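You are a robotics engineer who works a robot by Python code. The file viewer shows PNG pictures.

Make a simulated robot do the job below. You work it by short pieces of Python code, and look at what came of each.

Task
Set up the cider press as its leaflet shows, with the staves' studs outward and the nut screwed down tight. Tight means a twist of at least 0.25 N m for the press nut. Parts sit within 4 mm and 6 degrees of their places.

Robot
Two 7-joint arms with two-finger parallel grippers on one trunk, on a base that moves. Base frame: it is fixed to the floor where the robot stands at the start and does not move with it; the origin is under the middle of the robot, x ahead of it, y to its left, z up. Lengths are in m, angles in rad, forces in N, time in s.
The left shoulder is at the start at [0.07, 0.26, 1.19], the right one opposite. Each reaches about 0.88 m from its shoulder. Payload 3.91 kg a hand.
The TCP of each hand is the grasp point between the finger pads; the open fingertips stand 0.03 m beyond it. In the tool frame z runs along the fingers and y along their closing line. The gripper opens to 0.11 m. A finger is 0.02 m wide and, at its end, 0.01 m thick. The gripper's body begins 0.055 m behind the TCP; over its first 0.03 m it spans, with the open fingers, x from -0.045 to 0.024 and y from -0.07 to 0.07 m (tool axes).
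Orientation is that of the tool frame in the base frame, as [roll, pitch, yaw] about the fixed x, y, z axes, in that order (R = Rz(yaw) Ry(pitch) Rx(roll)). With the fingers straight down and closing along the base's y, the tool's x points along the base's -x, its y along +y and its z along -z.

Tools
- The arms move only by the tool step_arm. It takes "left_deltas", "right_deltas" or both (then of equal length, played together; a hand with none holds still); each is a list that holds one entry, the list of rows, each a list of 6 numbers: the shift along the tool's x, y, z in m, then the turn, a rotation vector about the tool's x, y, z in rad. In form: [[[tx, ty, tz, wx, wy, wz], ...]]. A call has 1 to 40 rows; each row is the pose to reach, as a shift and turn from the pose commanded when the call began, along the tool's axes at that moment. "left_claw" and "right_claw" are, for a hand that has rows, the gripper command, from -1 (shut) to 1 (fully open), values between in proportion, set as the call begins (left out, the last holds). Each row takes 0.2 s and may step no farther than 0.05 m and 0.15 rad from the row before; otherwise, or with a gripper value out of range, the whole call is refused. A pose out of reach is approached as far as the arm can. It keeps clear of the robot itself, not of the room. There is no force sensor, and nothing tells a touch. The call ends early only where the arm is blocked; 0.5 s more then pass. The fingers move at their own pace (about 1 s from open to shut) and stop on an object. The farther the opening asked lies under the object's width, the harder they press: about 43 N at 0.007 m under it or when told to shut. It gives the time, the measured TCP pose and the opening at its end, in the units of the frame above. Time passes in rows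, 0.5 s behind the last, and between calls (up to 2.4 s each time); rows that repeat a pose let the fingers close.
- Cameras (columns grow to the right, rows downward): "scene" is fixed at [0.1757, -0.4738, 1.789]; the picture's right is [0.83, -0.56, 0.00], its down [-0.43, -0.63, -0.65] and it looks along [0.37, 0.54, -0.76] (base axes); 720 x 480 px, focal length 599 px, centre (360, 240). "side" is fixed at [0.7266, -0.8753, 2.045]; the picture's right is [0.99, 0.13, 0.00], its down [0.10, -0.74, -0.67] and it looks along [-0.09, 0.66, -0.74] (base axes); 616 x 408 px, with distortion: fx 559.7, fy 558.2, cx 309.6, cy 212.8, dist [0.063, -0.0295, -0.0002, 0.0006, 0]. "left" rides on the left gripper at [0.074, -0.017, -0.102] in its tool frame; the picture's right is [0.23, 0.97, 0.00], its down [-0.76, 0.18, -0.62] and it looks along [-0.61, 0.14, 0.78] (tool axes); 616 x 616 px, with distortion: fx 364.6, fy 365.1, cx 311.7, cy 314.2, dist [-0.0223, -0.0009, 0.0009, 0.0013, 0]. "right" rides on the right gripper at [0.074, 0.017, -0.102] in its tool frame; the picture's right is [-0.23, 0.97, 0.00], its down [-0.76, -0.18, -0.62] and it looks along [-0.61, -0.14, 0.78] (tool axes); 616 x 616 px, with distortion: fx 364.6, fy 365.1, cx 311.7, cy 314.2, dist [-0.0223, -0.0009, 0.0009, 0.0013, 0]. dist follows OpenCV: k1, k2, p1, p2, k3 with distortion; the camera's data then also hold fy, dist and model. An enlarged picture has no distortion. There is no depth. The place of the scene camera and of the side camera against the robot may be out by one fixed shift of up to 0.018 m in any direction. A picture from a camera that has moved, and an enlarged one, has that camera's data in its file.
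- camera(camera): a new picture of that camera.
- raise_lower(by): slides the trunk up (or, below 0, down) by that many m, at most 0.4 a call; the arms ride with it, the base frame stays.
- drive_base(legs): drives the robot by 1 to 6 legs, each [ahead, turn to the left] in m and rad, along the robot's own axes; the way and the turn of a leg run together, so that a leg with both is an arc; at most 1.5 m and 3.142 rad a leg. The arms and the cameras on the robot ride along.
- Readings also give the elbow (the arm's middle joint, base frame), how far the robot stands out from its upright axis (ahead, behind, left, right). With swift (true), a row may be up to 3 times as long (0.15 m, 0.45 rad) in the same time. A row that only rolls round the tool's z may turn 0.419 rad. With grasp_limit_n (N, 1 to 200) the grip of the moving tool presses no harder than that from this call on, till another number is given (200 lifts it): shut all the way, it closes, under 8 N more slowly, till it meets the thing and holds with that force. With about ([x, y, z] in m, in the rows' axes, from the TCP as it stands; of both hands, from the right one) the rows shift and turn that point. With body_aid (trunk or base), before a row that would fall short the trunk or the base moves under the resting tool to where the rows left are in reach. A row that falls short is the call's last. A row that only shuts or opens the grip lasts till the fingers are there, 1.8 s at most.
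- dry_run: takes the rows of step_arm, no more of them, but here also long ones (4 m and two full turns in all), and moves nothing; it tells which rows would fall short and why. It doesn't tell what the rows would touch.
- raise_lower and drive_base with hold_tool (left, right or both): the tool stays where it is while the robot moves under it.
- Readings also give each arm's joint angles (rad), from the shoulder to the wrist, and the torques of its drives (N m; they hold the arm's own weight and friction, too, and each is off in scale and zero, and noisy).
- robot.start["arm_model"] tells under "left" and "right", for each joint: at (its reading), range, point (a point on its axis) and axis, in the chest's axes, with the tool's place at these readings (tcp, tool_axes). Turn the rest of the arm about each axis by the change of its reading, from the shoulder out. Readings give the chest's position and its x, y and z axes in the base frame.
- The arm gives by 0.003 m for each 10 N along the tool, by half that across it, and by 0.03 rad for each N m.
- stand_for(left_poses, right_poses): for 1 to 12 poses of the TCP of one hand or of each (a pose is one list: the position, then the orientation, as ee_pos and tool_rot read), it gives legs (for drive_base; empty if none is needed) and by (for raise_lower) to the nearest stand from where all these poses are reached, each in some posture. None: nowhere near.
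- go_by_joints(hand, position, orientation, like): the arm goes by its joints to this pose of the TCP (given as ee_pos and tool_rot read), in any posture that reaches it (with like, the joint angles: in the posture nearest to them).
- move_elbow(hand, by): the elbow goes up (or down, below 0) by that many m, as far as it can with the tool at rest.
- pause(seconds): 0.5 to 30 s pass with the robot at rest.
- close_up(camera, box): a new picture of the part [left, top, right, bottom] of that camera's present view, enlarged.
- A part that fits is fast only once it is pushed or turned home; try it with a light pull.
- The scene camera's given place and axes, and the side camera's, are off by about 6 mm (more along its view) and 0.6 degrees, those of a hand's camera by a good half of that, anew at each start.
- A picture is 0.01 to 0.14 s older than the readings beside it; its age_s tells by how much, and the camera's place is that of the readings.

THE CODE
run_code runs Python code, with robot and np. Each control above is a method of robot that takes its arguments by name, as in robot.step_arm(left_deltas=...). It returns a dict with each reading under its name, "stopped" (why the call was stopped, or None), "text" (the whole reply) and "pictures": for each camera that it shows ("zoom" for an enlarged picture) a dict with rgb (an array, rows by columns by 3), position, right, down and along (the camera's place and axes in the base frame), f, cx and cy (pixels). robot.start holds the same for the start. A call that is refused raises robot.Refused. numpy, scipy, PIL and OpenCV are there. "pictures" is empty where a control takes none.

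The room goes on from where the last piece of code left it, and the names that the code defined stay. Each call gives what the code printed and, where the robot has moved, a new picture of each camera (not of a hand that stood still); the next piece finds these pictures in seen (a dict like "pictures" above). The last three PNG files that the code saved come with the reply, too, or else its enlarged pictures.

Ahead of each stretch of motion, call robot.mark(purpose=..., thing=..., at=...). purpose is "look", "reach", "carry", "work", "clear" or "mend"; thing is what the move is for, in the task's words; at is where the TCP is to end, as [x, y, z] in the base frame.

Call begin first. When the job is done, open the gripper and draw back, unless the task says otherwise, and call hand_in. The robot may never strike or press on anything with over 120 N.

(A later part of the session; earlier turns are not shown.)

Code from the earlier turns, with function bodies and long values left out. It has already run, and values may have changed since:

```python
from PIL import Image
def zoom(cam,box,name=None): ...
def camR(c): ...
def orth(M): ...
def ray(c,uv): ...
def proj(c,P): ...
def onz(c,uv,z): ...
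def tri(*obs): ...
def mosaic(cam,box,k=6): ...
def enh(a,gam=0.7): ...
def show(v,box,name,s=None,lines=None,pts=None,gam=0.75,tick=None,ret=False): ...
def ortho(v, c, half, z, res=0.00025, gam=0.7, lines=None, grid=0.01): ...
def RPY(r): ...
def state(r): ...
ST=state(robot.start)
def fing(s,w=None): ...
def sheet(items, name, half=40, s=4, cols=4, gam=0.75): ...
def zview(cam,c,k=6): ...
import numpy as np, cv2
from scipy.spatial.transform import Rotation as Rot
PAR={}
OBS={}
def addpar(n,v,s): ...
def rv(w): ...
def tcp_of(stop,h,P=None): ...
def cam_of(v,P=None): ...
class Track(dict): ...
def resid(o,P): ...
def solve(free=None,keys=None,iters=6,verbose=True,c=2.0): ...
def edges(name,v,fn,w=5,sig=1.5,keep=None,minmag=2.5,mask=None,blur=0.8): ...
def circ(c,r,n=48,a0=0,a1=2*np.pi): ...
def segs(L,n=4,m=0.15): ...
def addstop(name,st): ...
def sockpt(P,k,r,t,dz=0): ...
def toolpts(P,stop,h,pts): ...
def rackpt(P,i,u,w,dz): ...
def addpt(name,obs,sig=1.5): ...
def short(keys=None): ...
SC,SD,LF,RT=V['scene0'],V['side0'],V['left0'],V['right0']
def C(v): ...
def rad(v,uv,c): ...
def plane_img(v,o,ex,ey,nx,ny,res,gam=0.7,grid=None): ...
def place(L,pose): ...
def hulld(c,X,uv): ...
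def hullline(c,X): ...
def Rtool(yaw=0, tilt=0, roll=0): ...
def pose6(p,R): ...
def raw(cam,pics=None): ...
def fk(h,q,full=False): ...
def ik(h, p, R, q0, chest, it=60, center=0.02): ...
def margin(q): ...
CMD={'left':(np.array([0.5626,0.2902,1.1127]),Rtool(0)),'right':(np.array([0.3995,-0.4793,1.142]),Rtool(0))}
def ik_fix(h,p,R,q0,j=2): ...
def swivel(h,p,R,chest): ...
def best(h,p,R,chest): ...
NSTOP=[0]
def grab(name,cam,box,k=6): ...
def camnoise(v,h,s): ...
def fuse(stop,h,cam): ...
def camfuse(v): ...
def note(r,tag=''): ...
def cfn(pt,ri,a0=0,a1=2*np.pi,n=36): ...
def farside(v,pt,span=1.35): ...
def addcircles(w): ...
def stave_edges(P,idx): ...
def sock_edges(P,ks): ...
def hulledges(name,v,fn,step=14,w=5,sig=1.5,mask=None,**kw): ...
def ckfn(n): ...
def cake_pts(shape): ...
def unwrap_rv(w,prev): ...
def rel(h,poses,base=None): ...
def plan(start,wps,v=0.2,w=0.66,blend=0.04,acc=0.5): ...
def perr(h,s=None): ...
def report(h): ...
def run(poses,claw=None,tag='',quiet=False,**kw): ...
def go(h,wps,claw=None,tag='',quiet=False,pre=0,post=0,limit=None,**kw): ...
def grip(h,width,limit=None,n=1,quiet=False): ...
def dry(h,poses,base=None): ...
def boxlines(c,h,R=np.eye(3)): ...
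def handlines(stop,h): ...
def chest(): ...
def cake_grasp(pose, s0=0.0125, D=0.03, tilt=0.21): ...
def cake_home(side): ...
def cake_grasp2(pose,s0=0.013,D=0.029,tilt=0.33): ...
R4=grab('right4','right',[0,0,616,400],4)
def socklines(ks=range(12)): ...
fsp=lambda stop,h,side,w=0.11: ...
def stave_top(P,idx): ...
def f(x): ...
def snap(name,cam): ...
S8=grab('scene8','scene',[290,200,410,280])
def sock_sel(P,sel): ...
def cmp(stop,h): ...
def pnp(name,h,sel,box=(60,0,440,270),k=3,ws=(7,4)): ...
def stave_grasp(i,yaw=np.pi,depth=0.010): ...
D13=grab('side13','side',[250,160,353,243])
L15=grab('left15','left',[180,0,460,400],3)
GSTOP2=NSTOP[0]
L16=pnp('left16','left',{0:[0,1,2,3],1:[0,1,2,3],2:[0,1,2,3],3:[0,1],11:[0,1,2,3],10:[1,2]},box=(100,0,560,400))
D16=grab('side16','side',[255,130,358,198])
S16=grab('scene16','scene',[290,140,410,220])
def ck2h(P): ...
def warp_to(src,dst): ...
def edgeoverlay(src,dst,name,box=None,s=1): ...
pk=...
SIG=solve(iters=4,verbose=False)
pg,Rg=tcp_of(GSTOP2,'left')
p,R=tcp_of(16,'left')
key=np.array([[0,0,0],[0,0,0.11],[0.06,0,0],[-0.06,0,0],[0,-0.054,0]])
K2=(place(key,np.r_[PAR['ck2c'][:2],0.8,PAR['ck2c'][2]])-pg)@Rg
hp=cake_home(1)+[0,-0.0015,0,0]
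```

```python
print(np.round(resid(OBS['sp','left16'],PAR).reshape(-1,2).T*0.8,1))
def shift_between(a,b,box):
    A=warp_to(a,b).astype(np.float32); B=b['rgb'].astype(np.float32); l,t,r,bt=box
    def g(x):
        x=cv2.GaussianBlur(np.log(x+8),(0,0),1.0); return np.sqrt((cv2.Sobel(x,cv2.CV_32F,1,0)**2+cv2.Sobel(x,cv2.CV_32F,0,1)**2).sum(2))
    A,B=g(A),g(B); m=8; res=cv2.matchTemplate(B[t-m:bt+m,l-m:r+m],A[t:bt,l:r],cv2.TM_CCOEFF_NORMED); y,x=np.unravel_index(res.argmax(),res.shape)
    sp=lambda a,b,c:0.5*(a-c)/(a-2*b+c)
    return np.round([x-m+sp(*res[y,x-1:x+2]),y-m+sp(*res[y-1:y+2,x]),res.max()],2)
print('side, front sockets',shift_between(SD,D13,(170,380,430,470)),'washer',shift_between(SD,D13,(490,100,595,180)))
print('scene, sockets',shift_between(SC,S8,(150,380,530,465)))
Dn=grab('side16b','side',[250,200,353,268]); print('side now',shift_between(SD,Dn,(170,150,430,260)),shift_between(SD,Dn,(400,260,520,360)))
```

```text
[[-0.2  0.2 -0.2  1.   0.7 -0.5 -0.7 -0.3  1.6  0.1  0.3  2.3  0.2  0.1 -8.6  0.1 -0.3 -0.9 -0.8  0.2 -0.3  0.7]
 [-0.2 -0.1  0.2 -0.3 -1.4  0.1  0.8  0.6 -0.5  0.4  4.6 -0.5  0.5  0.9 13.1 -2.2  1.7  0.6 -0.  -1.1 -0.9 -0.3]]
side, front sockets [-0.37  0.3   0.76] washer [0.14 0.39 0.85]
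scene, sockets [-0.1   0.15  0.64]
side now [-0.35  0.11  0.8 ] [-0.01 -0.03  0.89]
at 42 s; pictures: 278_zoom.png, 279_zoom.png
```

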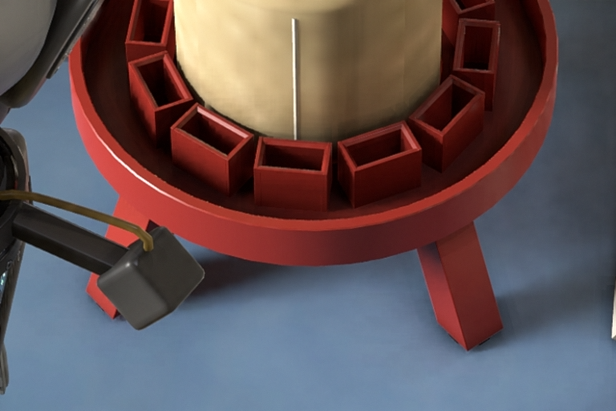

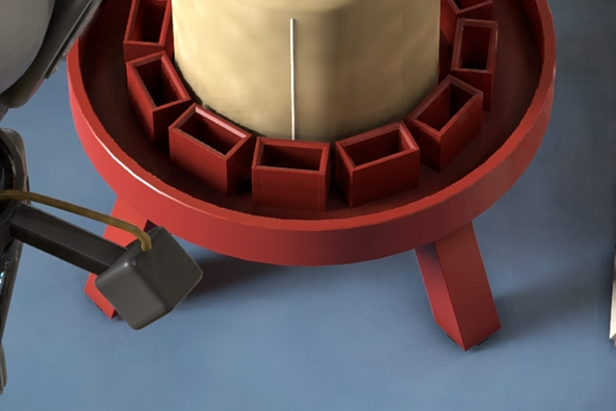

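```python
pk=np.delete(pk,[10,14],0); OBS['sp','left16']=(L16,(lambda P,pk=pk: sockpt(P,pk[:,0],pk[:,1],pk[:,2])),pk[:,3:]/1.6+[400,20],None,0.8)
p,R=CMD['left']; R=Rot.from_euler('z',-0.015).as_matrix()@R
T=p+[-0.0010,-0.0027,-0.0372]
go('left',[(T+[0,0,0.034],R,0.03,0.002),(T,R,0.035)],tag='ck2 set',w=0.1)
```

```text
left t 43.2 p [0.6096 0.207  0.9854] err mm [-0.3 -1.   1.7] mrad [ 4.3  1.  -1.1] w 0.0518 chest z 1.4073 
   q [ 1.534 -0.14  -2.21   1.351 -0.965  0.426 -0.058] tq [19.88 -1.44  5.1  -0.25  0.09  0.4  -0.02]
at 43 s; pictures: scene, left, side
```

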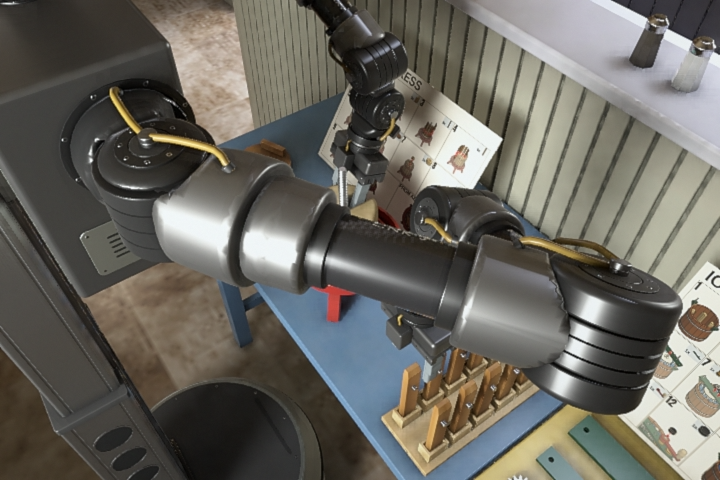

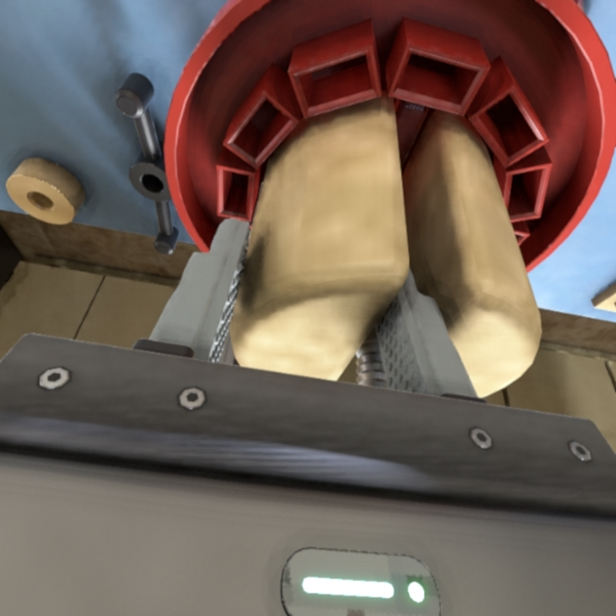

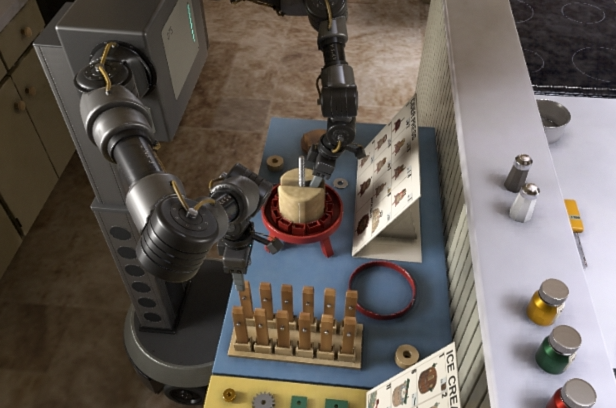

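```python
robot.mark(purpose='clear',thing='far cake half',at=[0.58,0.47,1.17])
grip('left',0.0575)
R18=grab('right18','right',[255,0,510,280],4)
def stave_local(P):
    s=P['stave']; out=[]
    for z,hw,ht in ((0,s[0],s[1]),(-s[4],s[2],s[3]),(-P['stl'][0]+P['stl'][1],s[2],s[3]),(-P['stl'][0],s[2]-P['stl'][2],s[3]-P['stl'][3])):
        out.append([[-hw,ht,z],[hw,ht,z],[hw,-ht,z],[-hw,-ht,z]])
    return np.array(out)   # u along the width, stud toward -w, origin at the top centre
addpar('stl',[0.172,0.003,0.001,0.001],[0.005,0.004,0.002,0.002])
def stave_wire(X):
    return [X[j][[0,1,2,3,0]] for j in range(4)]+[X[:,i] for i in range(4)]
def rackstave(P,i):
    L=stave_local(P); return rackpt(P,np.full(L.shape[:2],i),L[...,0],L[...,1],L[...,2])
show(C(R18),[0,0,R18['rgb'].shape[1],R18['rgb'].shape[0]],'m1.png',s=1.1,lines=sum([stave_wire(rackstave(PAR,i)) for i in (0,1,6,7)],[]),gam=0.9); cmp(NSTOP[0],'right')
```

```text
left t 44.1 p [0.6099 0.2067 0.984 ] err mm [-0.  -1.3  0.3] mrad [ 4.3  1.  -1.1] w 0.0579 chest z 1.4071 
   q [ 1.531 -0.14  -2.211  1.351 -0.963  0.421 -0.058] tq [21.98 -0.24  5.22 -1.   -0.26  0.14 -0.04]
18 right read [ 0.8  1.  -0.1] [0.1 0.1 0.1] cam [-0.8 -1.   0.1] [-0.1 -0.1 -0.1] cmd (array([-2.1, -0.3,  0.3]), array([ 0.7, -1.9, -0.7]))
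at 44 s; pictures: scene, left, side, m1.png
```

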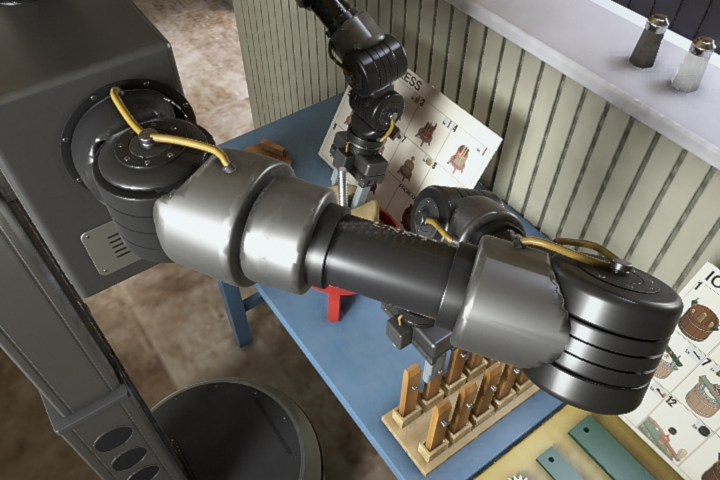

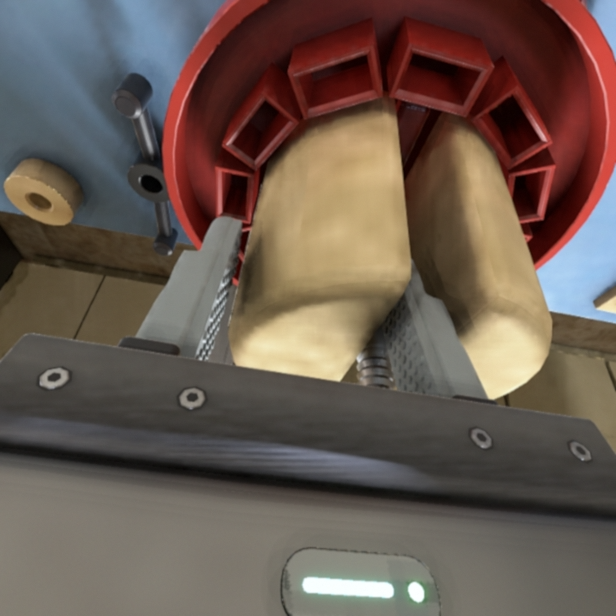

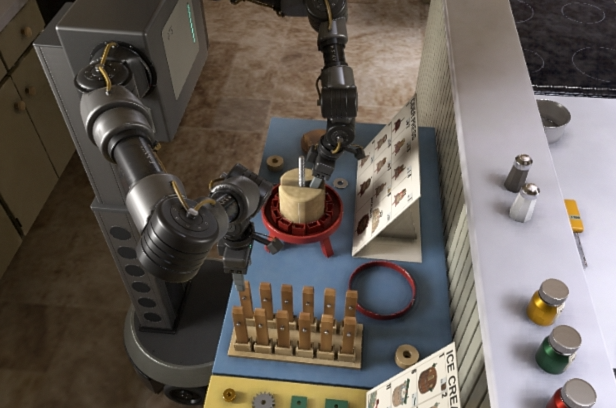

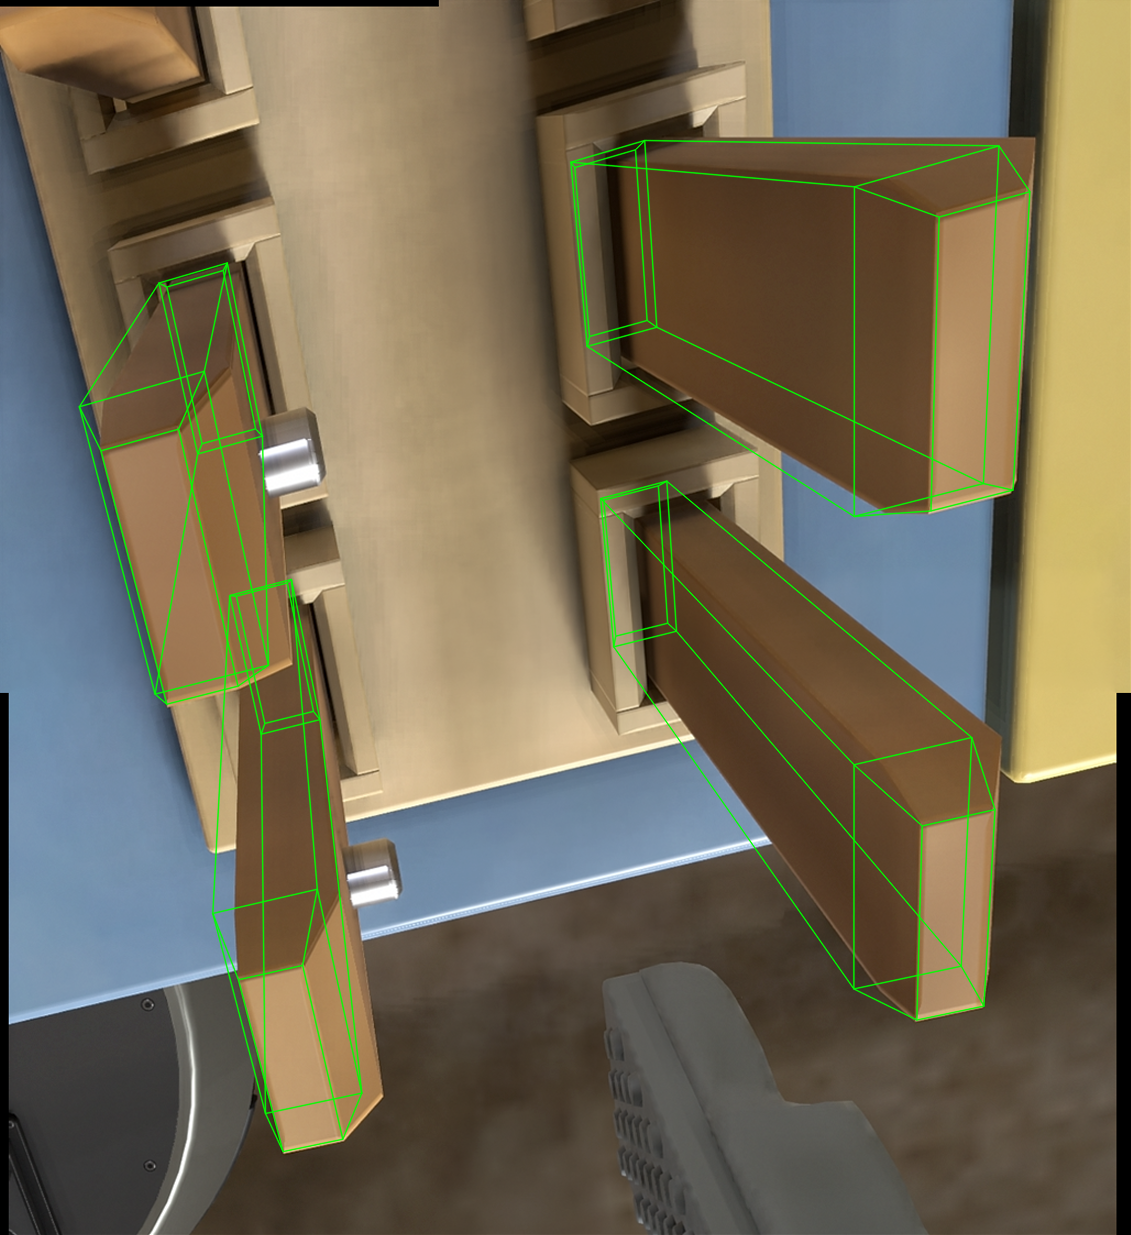

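```python
def stave_local(P):
    s=P['stave']; l=P['stl']; out=[]
    for z,hw,wi,wo in ((0,s[0],s[3],s[3]-2*s[1]),(-s[4],s[2],s[3],-s[3]),(-l[0]+l[1],s[2],s[3],-s[3]),(-l[0],s[2]-l[2],s[3]-l[3],-s[3]+l[3])):
        out.append([[-hw,wi,z],[hw,wi,z],[hw,wo,z],[-hw,wo,z]])
    return np.array(out)   # u along the width, stud toward -w, origin on the body's axis at the top
def rackstave(P,i):
    L=stave_local(P); s=P['stave']; return rackpt(P,np.full(L.shape[:2],i),L[...,0],L[...,1]-(s[3]-s[1]),L[...,2])
def side_edges(X,cs,lo=0.8):
    return [[X[1,c],X[1,c]+lo*(X[2,c]-X[1,c])] for c in cs]
def rackedges(P,sel):
    L=[]
    for i,cs in sel.items():
        X=rackstave(P,i); L+=side_edges(X,cs)
    return segs(L,8,0.05)
def silcorners(v,X):
    q=proj(C(v),X[1]); t=proj(C(v),X[2]).mean(0)-q.mean(0); n=np.array([-t[1],t[0]]); d=q@n; return [int(d.argmin()),int(d.argmax())]
for w in (8,5,3):
    edges(('e','stop','right18'),R18,lambda P: stave_top(P,[0,1,6,7]),w=w)
    for n,v,idx in (('right18',R18,[6,7]),('right4',R4,[2,3,6,7,8]),('scene0',SC,[0,1,2,3,6,11]),('side0',SD,[6,7,8,9,10,11])):
        sel={i:silcorners(v,rackstave(PAR,i)) for i in idx}
        edges(('e','sside',n),v,lambda P,sel=sel: rackedges(P,sel),w=w)
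    SIG=solve(iters=3,verbose=False)
print({k:round(float(np.median(np.abs(resid(OBS[k],PAR)))*1.5*1.48),2) for k in OBS if k[:2]==('e','sside')})
short(['stave','rack','base',('cam','right')]); cmp(18,'right')
show(C(R18),[0,0,R18['rgb'].shape[1],R18['rgb'].shape[0]],'m1.png',s=1.1,lines=sum([stave_wire(rackstave(PAR,i)) for i in (0,1,6,7)],[]),gam=0.9)
```

```text
{('e', 'sside', 'right18'): 0.63, ('e', 'sside', 'right4'): 0.49, ('e', 'sside', 'scene0'): 0.43, ('e', 'sside', 'side0'): 0.85}
stave [0.0107 0.0036 0.013  0.006  0.0138 0.048  0.014 ] [0.     0.     0.     0.     0.01   0.0002 0.0001]
rack [ 0.4867 -0.1565  0.9811  0.0203  0.05    0.0701] [0.0002 0.0002 0.0005 0.0006 0.     0.0001]
base [0.577  0.1718 0.9031 0.0173] [0.0002 0.0002 0.0005 0.0006]
('cam', 'right') [ 0.0017 -0.0019 -0.0028  0.0011  0.0004  0.0062] [0.0001 0.0001 0.0004 0.0004 0.0005 0.0005]
18 right read [0.5 0.9 0. ] [ 0.6 -0.3  0.6] cam [-1.  -1.   0.2] [ 0.4 -0.4  0.4] cmd (array([-2.3, -0.3,  0.4]), array([ 1.2, -2.3, -0.2]))
at 44 s; pictures: m1.png
```

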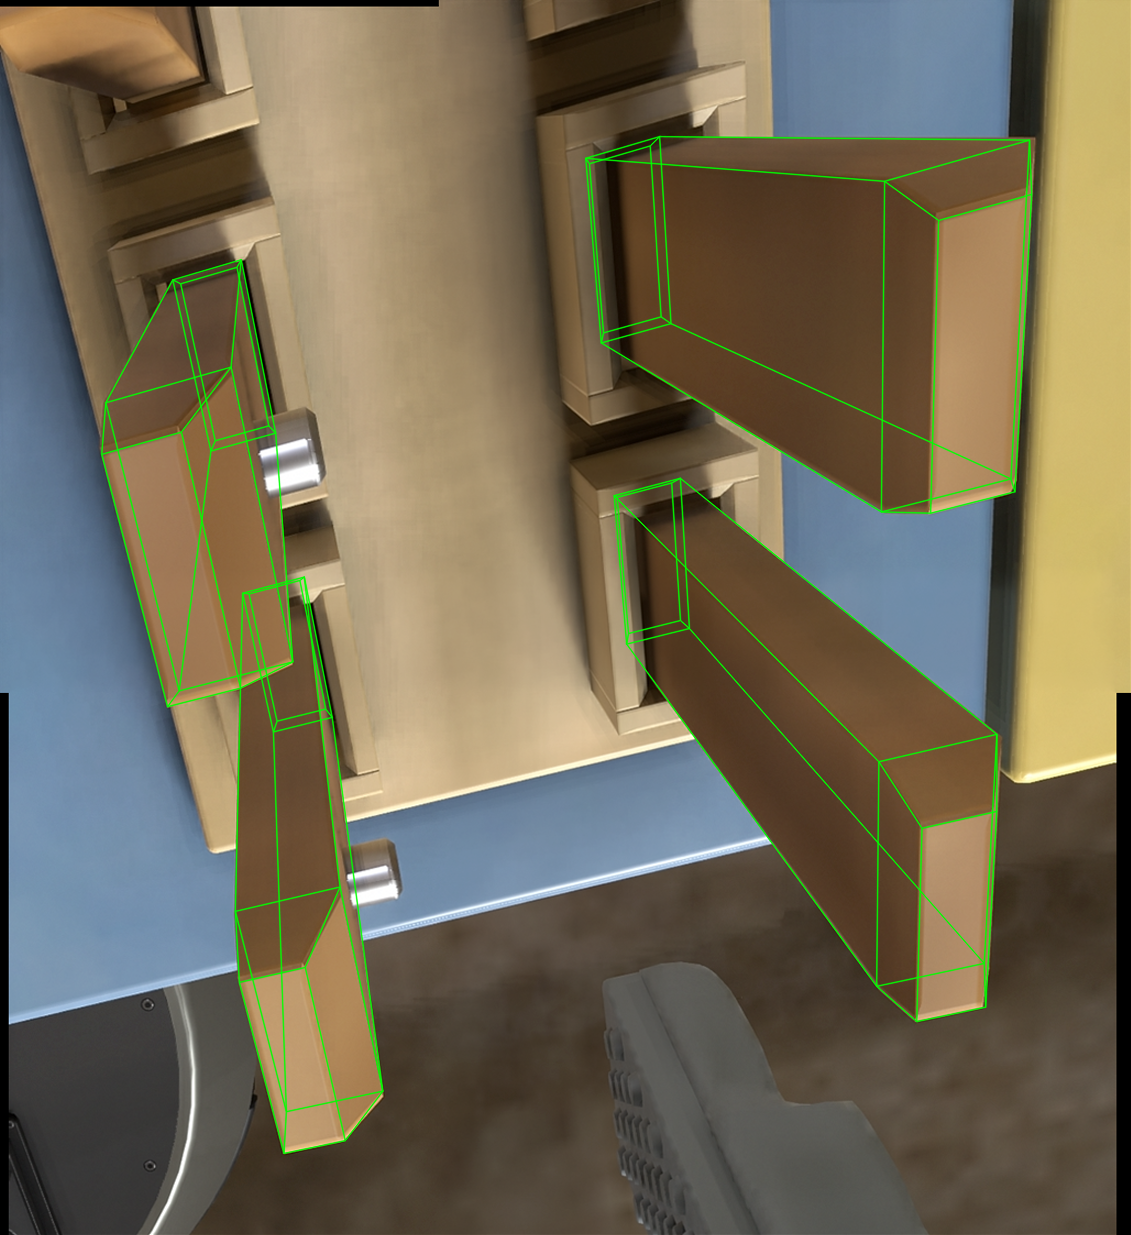

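```python
def stave_grasp(i,yaw=np.pi,depth=0.0095):
    return rackpt(PAR,i,0,-0.0024,-depth),Rtool(yaw+PAR['rack'][3])
def comp(pose,off):  # pose to command so that the true pose is `pose`; off = true - commanded
    return np.array(pose[0])-off[:3], rv(-np.array(off[3:]))@pose[1]
OFF={'rack':np.array([0.0020,0.0004,-0.0006,-0.0012,0.002,0.0])}
p,R=CMD['left']
wl=[(p+[0,0.0013,0]-0.006*R[:,2],R,0.03,0.002),(p+[0,0.0016,0]-0.058*R[:,2],R,0.08,0.012),(np.array([0.63,0.30,1.11]),Rtool(-2.7,0.2),0.2,0.05),(np.array([0.58,0.47,1.17]),Rtool(-1.134))]
SG=comp(stave_grasp(0),OFF['rack'])
wr=[(SG[0]+[0,0,0.04],SG[1],0.08,0.01),(SG[0],SG[1],0.08)]
dry('left',wl)
robot.mark(purpose='reach',thing='stave 1 (right hand); left hand draws back toward the plate',at=[float(x) for x in SG[0]])
run({'right':plan(CMD['right'],wr),'left':plan(CMD['left'],wl)},{'right':0.034},tag='pre s0')
```

```text
every row is in reach
right t 48.5 p [ 0.4867 -0.1581  0.9733] err mm [2.  1.2 1.1] mrad [-1.9  6.   0.7] w 0.0339 chest z 1.4119 
   q [ 1.375  1.026 -2.138  2.244 -1.016 -0.518 -0.475] tq [10.84  2.27  6.11  2.15  0.07 -0.06  0.05]
left t 48.5 p [0.5798 0.4697 1.1693] err mm [-0.2 -0.3 -0.7] mrad [ 0.7  3.2 -2.6] w 0.0579 chest z 1.4119 
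   q [ 1.934  0.7   -2.004  2.292 -1.246  0.084  1.962] tq [16.67 -3.    5.81 -0.93 -0.17 -0.05 -0.13]
at 49 s; pictures: scene, right, left, side
```

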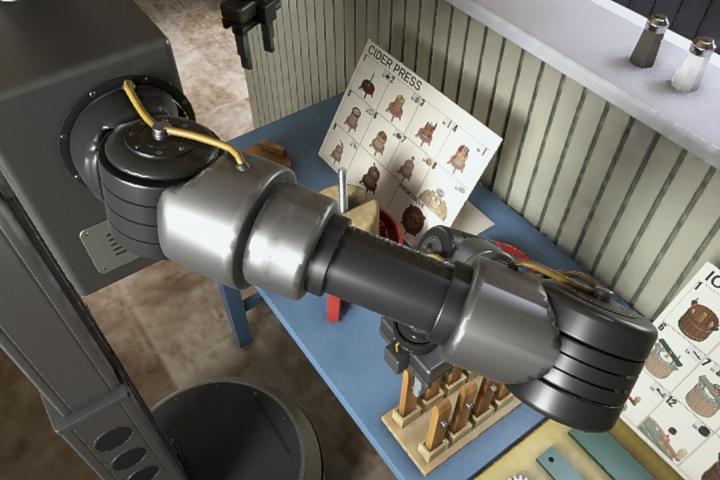

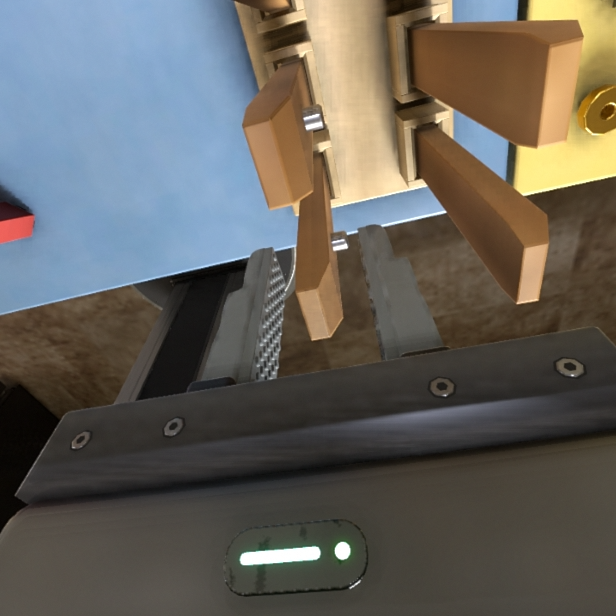

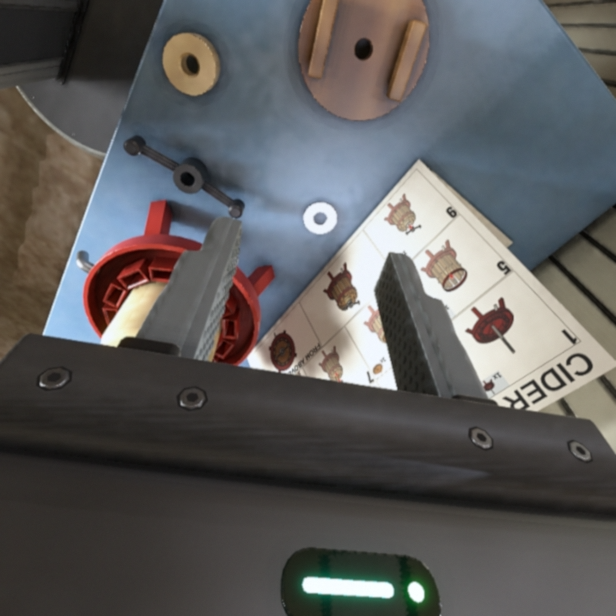

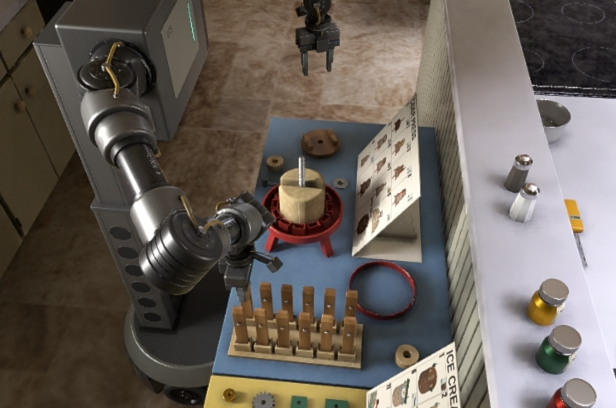

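```python
D19=grab('side19','side',[250,150,353,243]); S19=grab('scene19','scene',[295,160,415,240])
A1_=place(cake_pts(PAR['cake']),cake_home(-1)+[0,0.001,0,0]); A2_=place(cake_pts(PAR['cake']),cake_home(1)+[0,-0.001,0,0])
ln=place(np.array([[0,-0.054,0.010],[0,-0.054,0.102]]),cake_home(-1)+[0,0.001,0,0])
show(C(D19),[0,0,616,D19['rgb'].shape[0]],'m1.png',s=1.8,lines=[hullline(C(D19),A1_),hullline(C(D19),A2_),ln],gam=0.9)
show(C(S19),[0,0,720,480],'m2.png',s=1.5,lines=[hullline(C(S19),A1_),hullline(C(S19),A2_)],gam=0.9)
R19=grab('right19','right',[235,10,590,350],3)
for w in (10,5):
    edges(('e','stop','right19'),R19,lambda P: stave_top(P,[0,1,6,7]),w=w)
    sel={i:silcorners(R19,rackstave(PAR,i)) for i in (6,7)}; edges(('e','sside','right19'),R19,lambda P,sel=sel: rackedges(P,sel),w=w)
    solve(free=[('tcp',19,'right')],iters=3,verbose=(w==5))
cmp(19,'right'); print(tcp_of(19,'right')[0]-stave_grasp(0)[0])
show(C(R19),[0,0,R19['rgb'].shape[1],R19['rgb'].shape[0]],'m3.png',s=1,lines=sum([stave_wire(rackstave(PAR,i))[:2] for i in (0,1,6,7)],[]),gam=0.9)
```

```text
{('e', 'stop', 'right19'): (48, 1.1), ('e', 'sside', 'right19'): (32, 0.96)}
19 right read [0.4 1.  0.9] [-0.2  1.1  0.8] cam [ 0.8 -1.1 -0.1] [ 1.1 -1.5  1.9] cmd (array([-1.6, -0.2, -0.2]), array([ 1.6, -4.9,  0. ]))
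[-0.0004 -0.0002  0.0008]
at 49 s; pictures: m1.png, m2.png, m3.png
```

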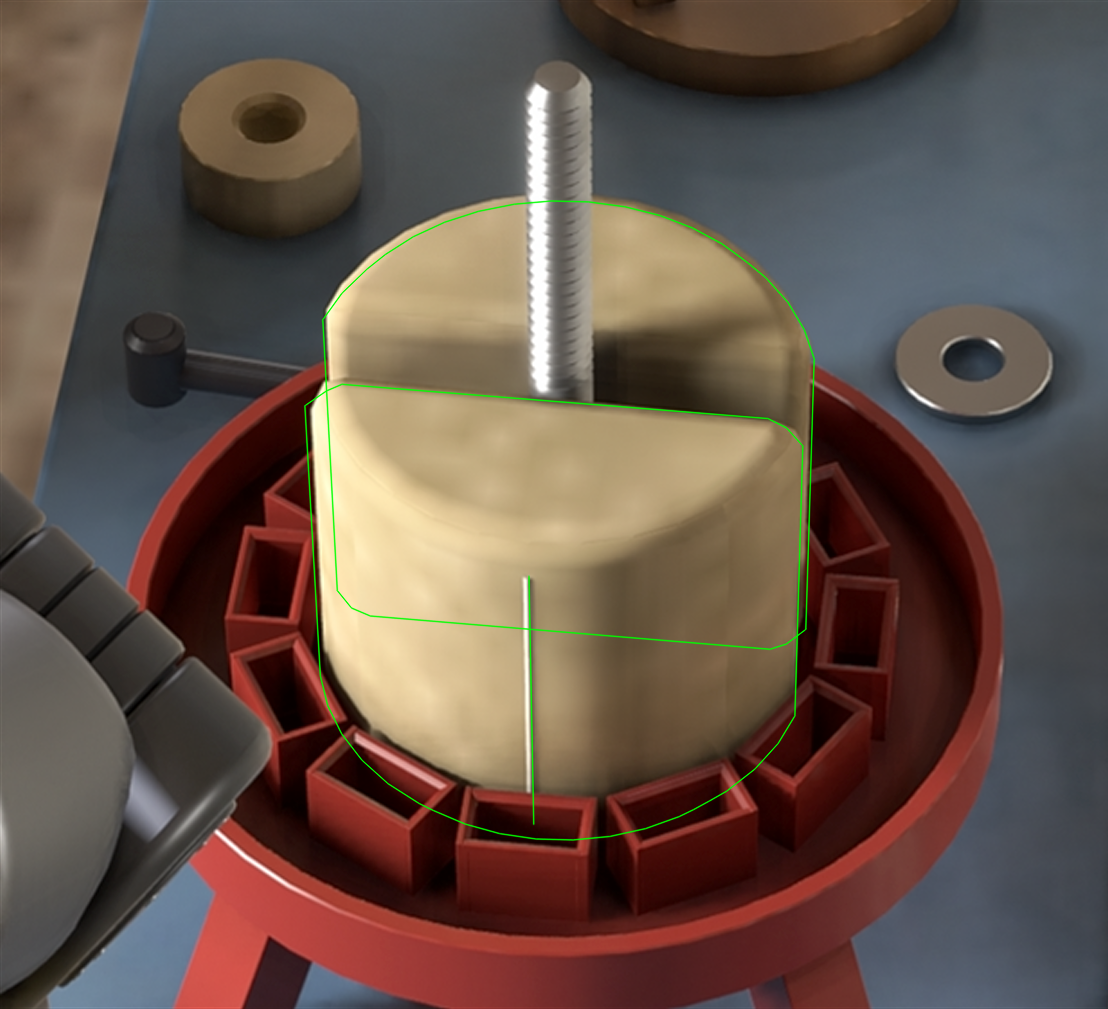

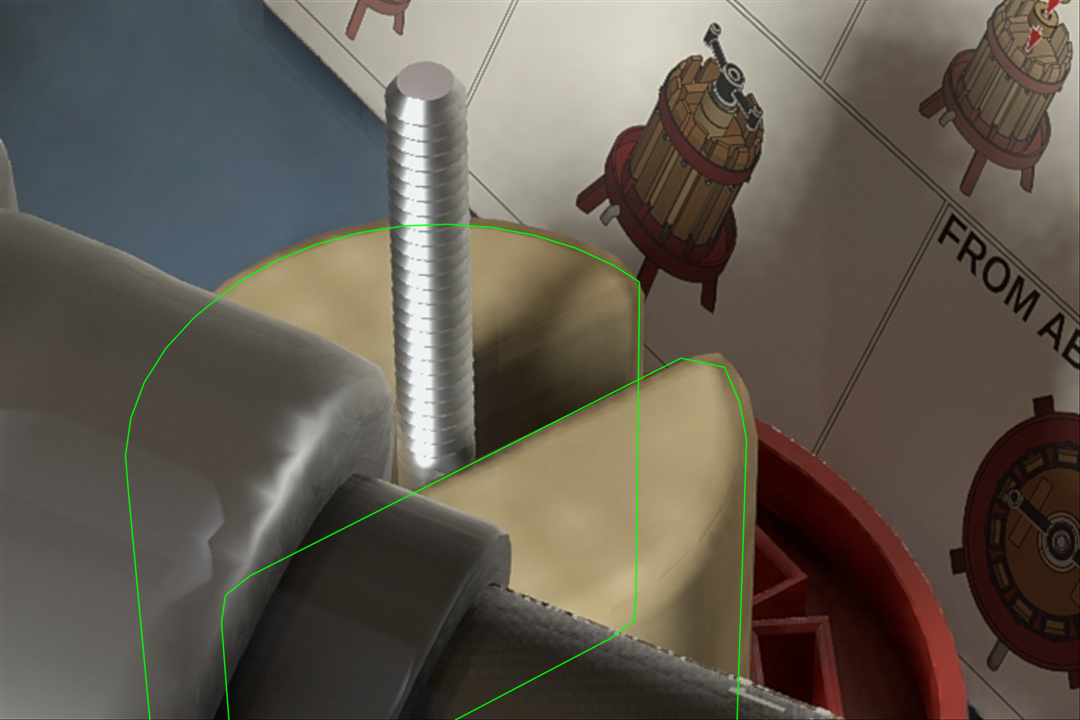

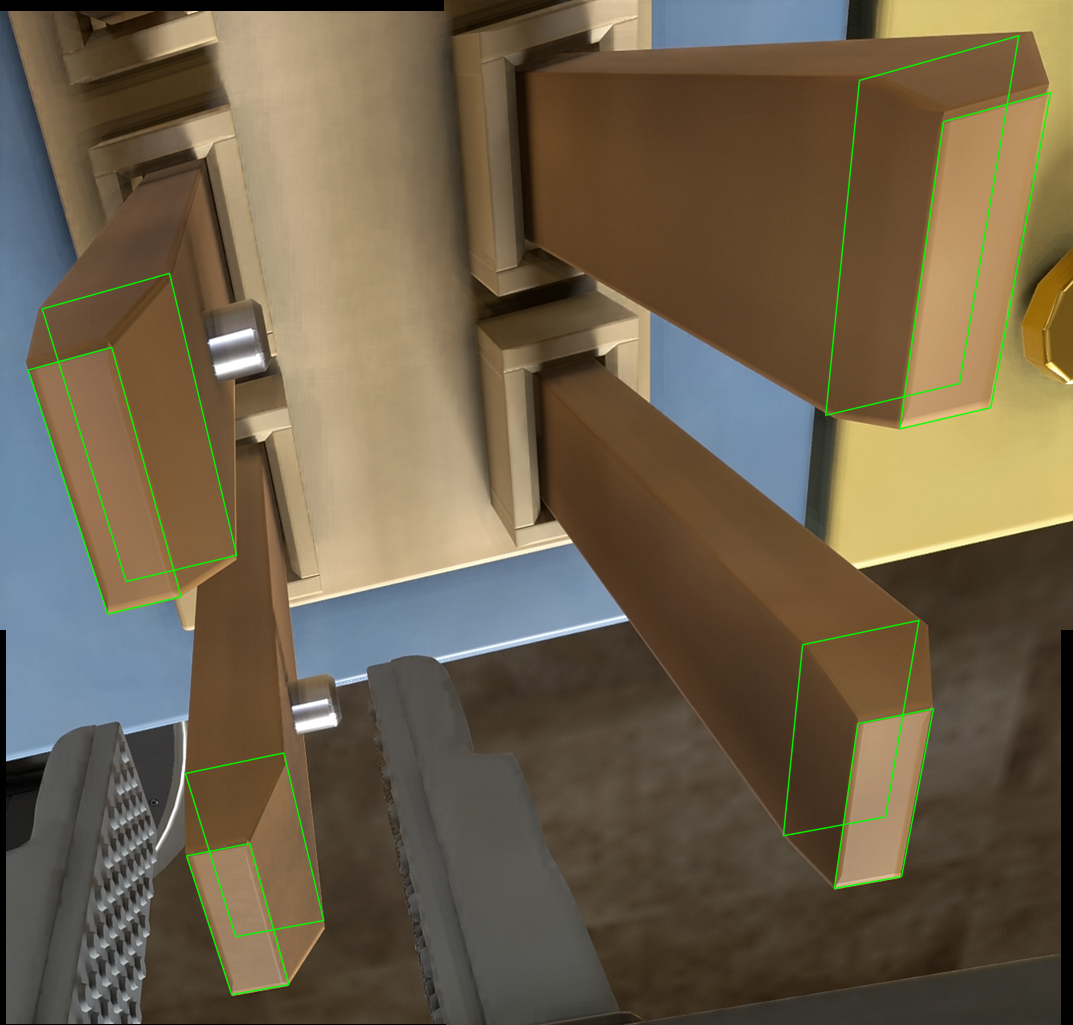

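```python
def sock_pose(k,zbot,yaw0=np.pi,L=None,depth=0.0087):
    a=PAR['base'][3]+k*np.pi/6; L=L or PAR['stl'][0]
    p=sockpt(PAR,k,0,0); p[2]=PAR['base'][2]+zbot+L-depth
    return p,Rtool(yaw0+a+np.pi/2)
def radial(k):
    a=PAR['base'][3]+k*np.pi/6; return np.array([np.cos(a),np.sin(a),0])
grip('right',0.0); GS=NSTOP[0]
OFF['ring']=np.array([0.0,0.0005,-0.0005,-0.001,0.002,0])
T=comp(sock_pose(6,0.004,L=0.180),OFF['ring']); p,R=CMD['right']
wr=[(p+[0,0,0.048],R,0.1,0.012),(np.array([0.52,-0.04,1.06]),Rtool(np.pi-0.4),0.2,0.05),(np.array([0.485,0.08,1.097]),Rtool(np.pi/2+0.35),0.2,0.04),(T[0]+0.012*radial(6)+[0,0,0.014],T[1],0.15,0.012),(T[0],T[1],0.06)]
r=dry('right',wr)
if 'every row' in r['text'] and ST['right']['w']>0.008:
    robot.mark(purpose='carry',thing='stave 1',at=[float(x) for x in T[0]-[0,0,0.04]])
    go('right',wr,tag='s above')
```

```text
right t 49.3 p [ 0.4869 -0.1581  0.9732] err mm [2.2 1.2 1. ] mrad [-1.9  6.   0.7] w 0.011 chest z 1.4119 
   q [ 1.375  1.026 -2.138  2.244 -1.016 -0.518 -0.475] tq [10.67  1.35  5.7   2.14  0.12 -0.01  0.08]
every row is in reach
right t 53.2 p [0.5021 0.1684 1.0794] err mm [ 1.1 -1.6  0.5] mrad [-5.  -0.7  0.5] w 0.011 chest z 1.4101 
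   q [ 1.677 -0.049 -1.965  2.192 -1.183 -0.138  2.192] tq [15.72  0.71  8.48  0.68 -0.06 -0.09  0.13]
at 53 s; pictures: scene, right, side
```

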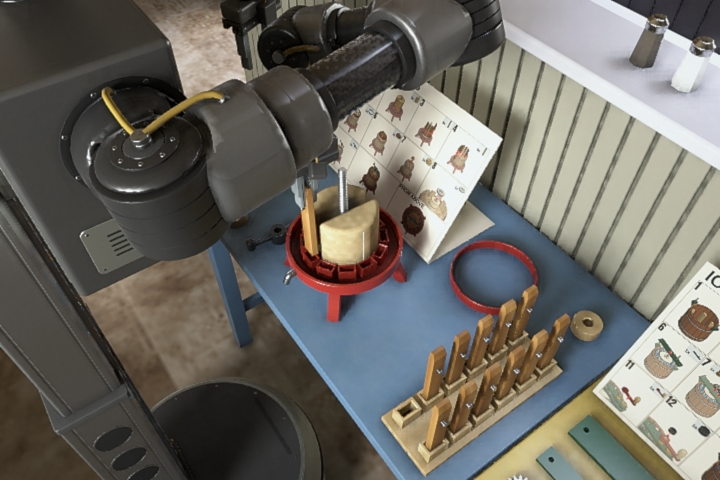

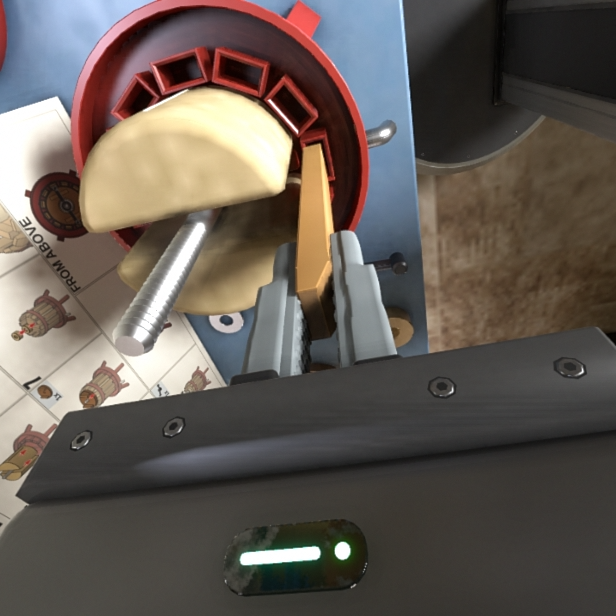

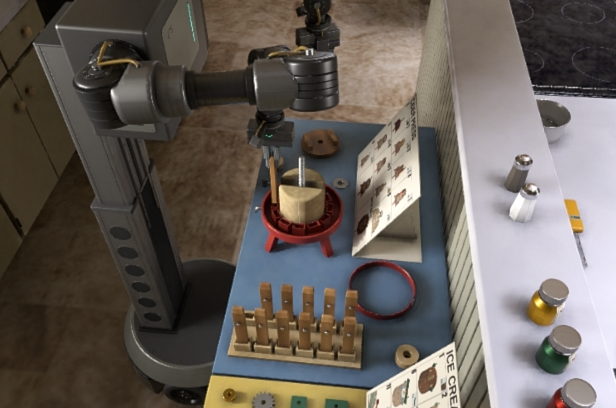

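```python
R21=grab('right21','right',[140,35,370,345],5); S21=grab('scene21','scene',[265,190,385,270]); D21=grab('side21','side',[230,152,333,220])
addpar(('held',0),[0.0004,0,-0.0087,0,0,0],[0.001,0.0004,0.001,0.002,0.008,0.004])
def heldX(P,n,stop,flip=1):
    L=stave_local(P); x=P['held',n]
    T=np.stack([flip*L[...,0],-flip*L[...,1],-L[...,2]],-1)   # stave -> tool axes
    T=(T-[0,0,0.025])@rv(x[3:]).T+[0,0,0.025]+x[:3]
    p,R=tcp_of(stop,'right',P); return T@R.T+p
X=heldX(PAR,0,21)
show(C(R21),[0,0,R21['rgb'].shape[1],R21['rgb'].shape[0]],'m1.png',s=0.9,lines=stave_wire(X)+socklines([6,7,8,9,10]),gam=0.6)
show(C(S21),[130,130,470,480],'m2.png',s=3,lines=[X[3][[0,1,2,3,0]]],gam=0.6)
show(C(D21),[130,130,430,410],'m3.png',s=3,lines=[X[3][[0,1,2,3,0]]],gam=0.6)
```

```text
at 53 s; pictures: m1.png, m2.png, m3.png
```

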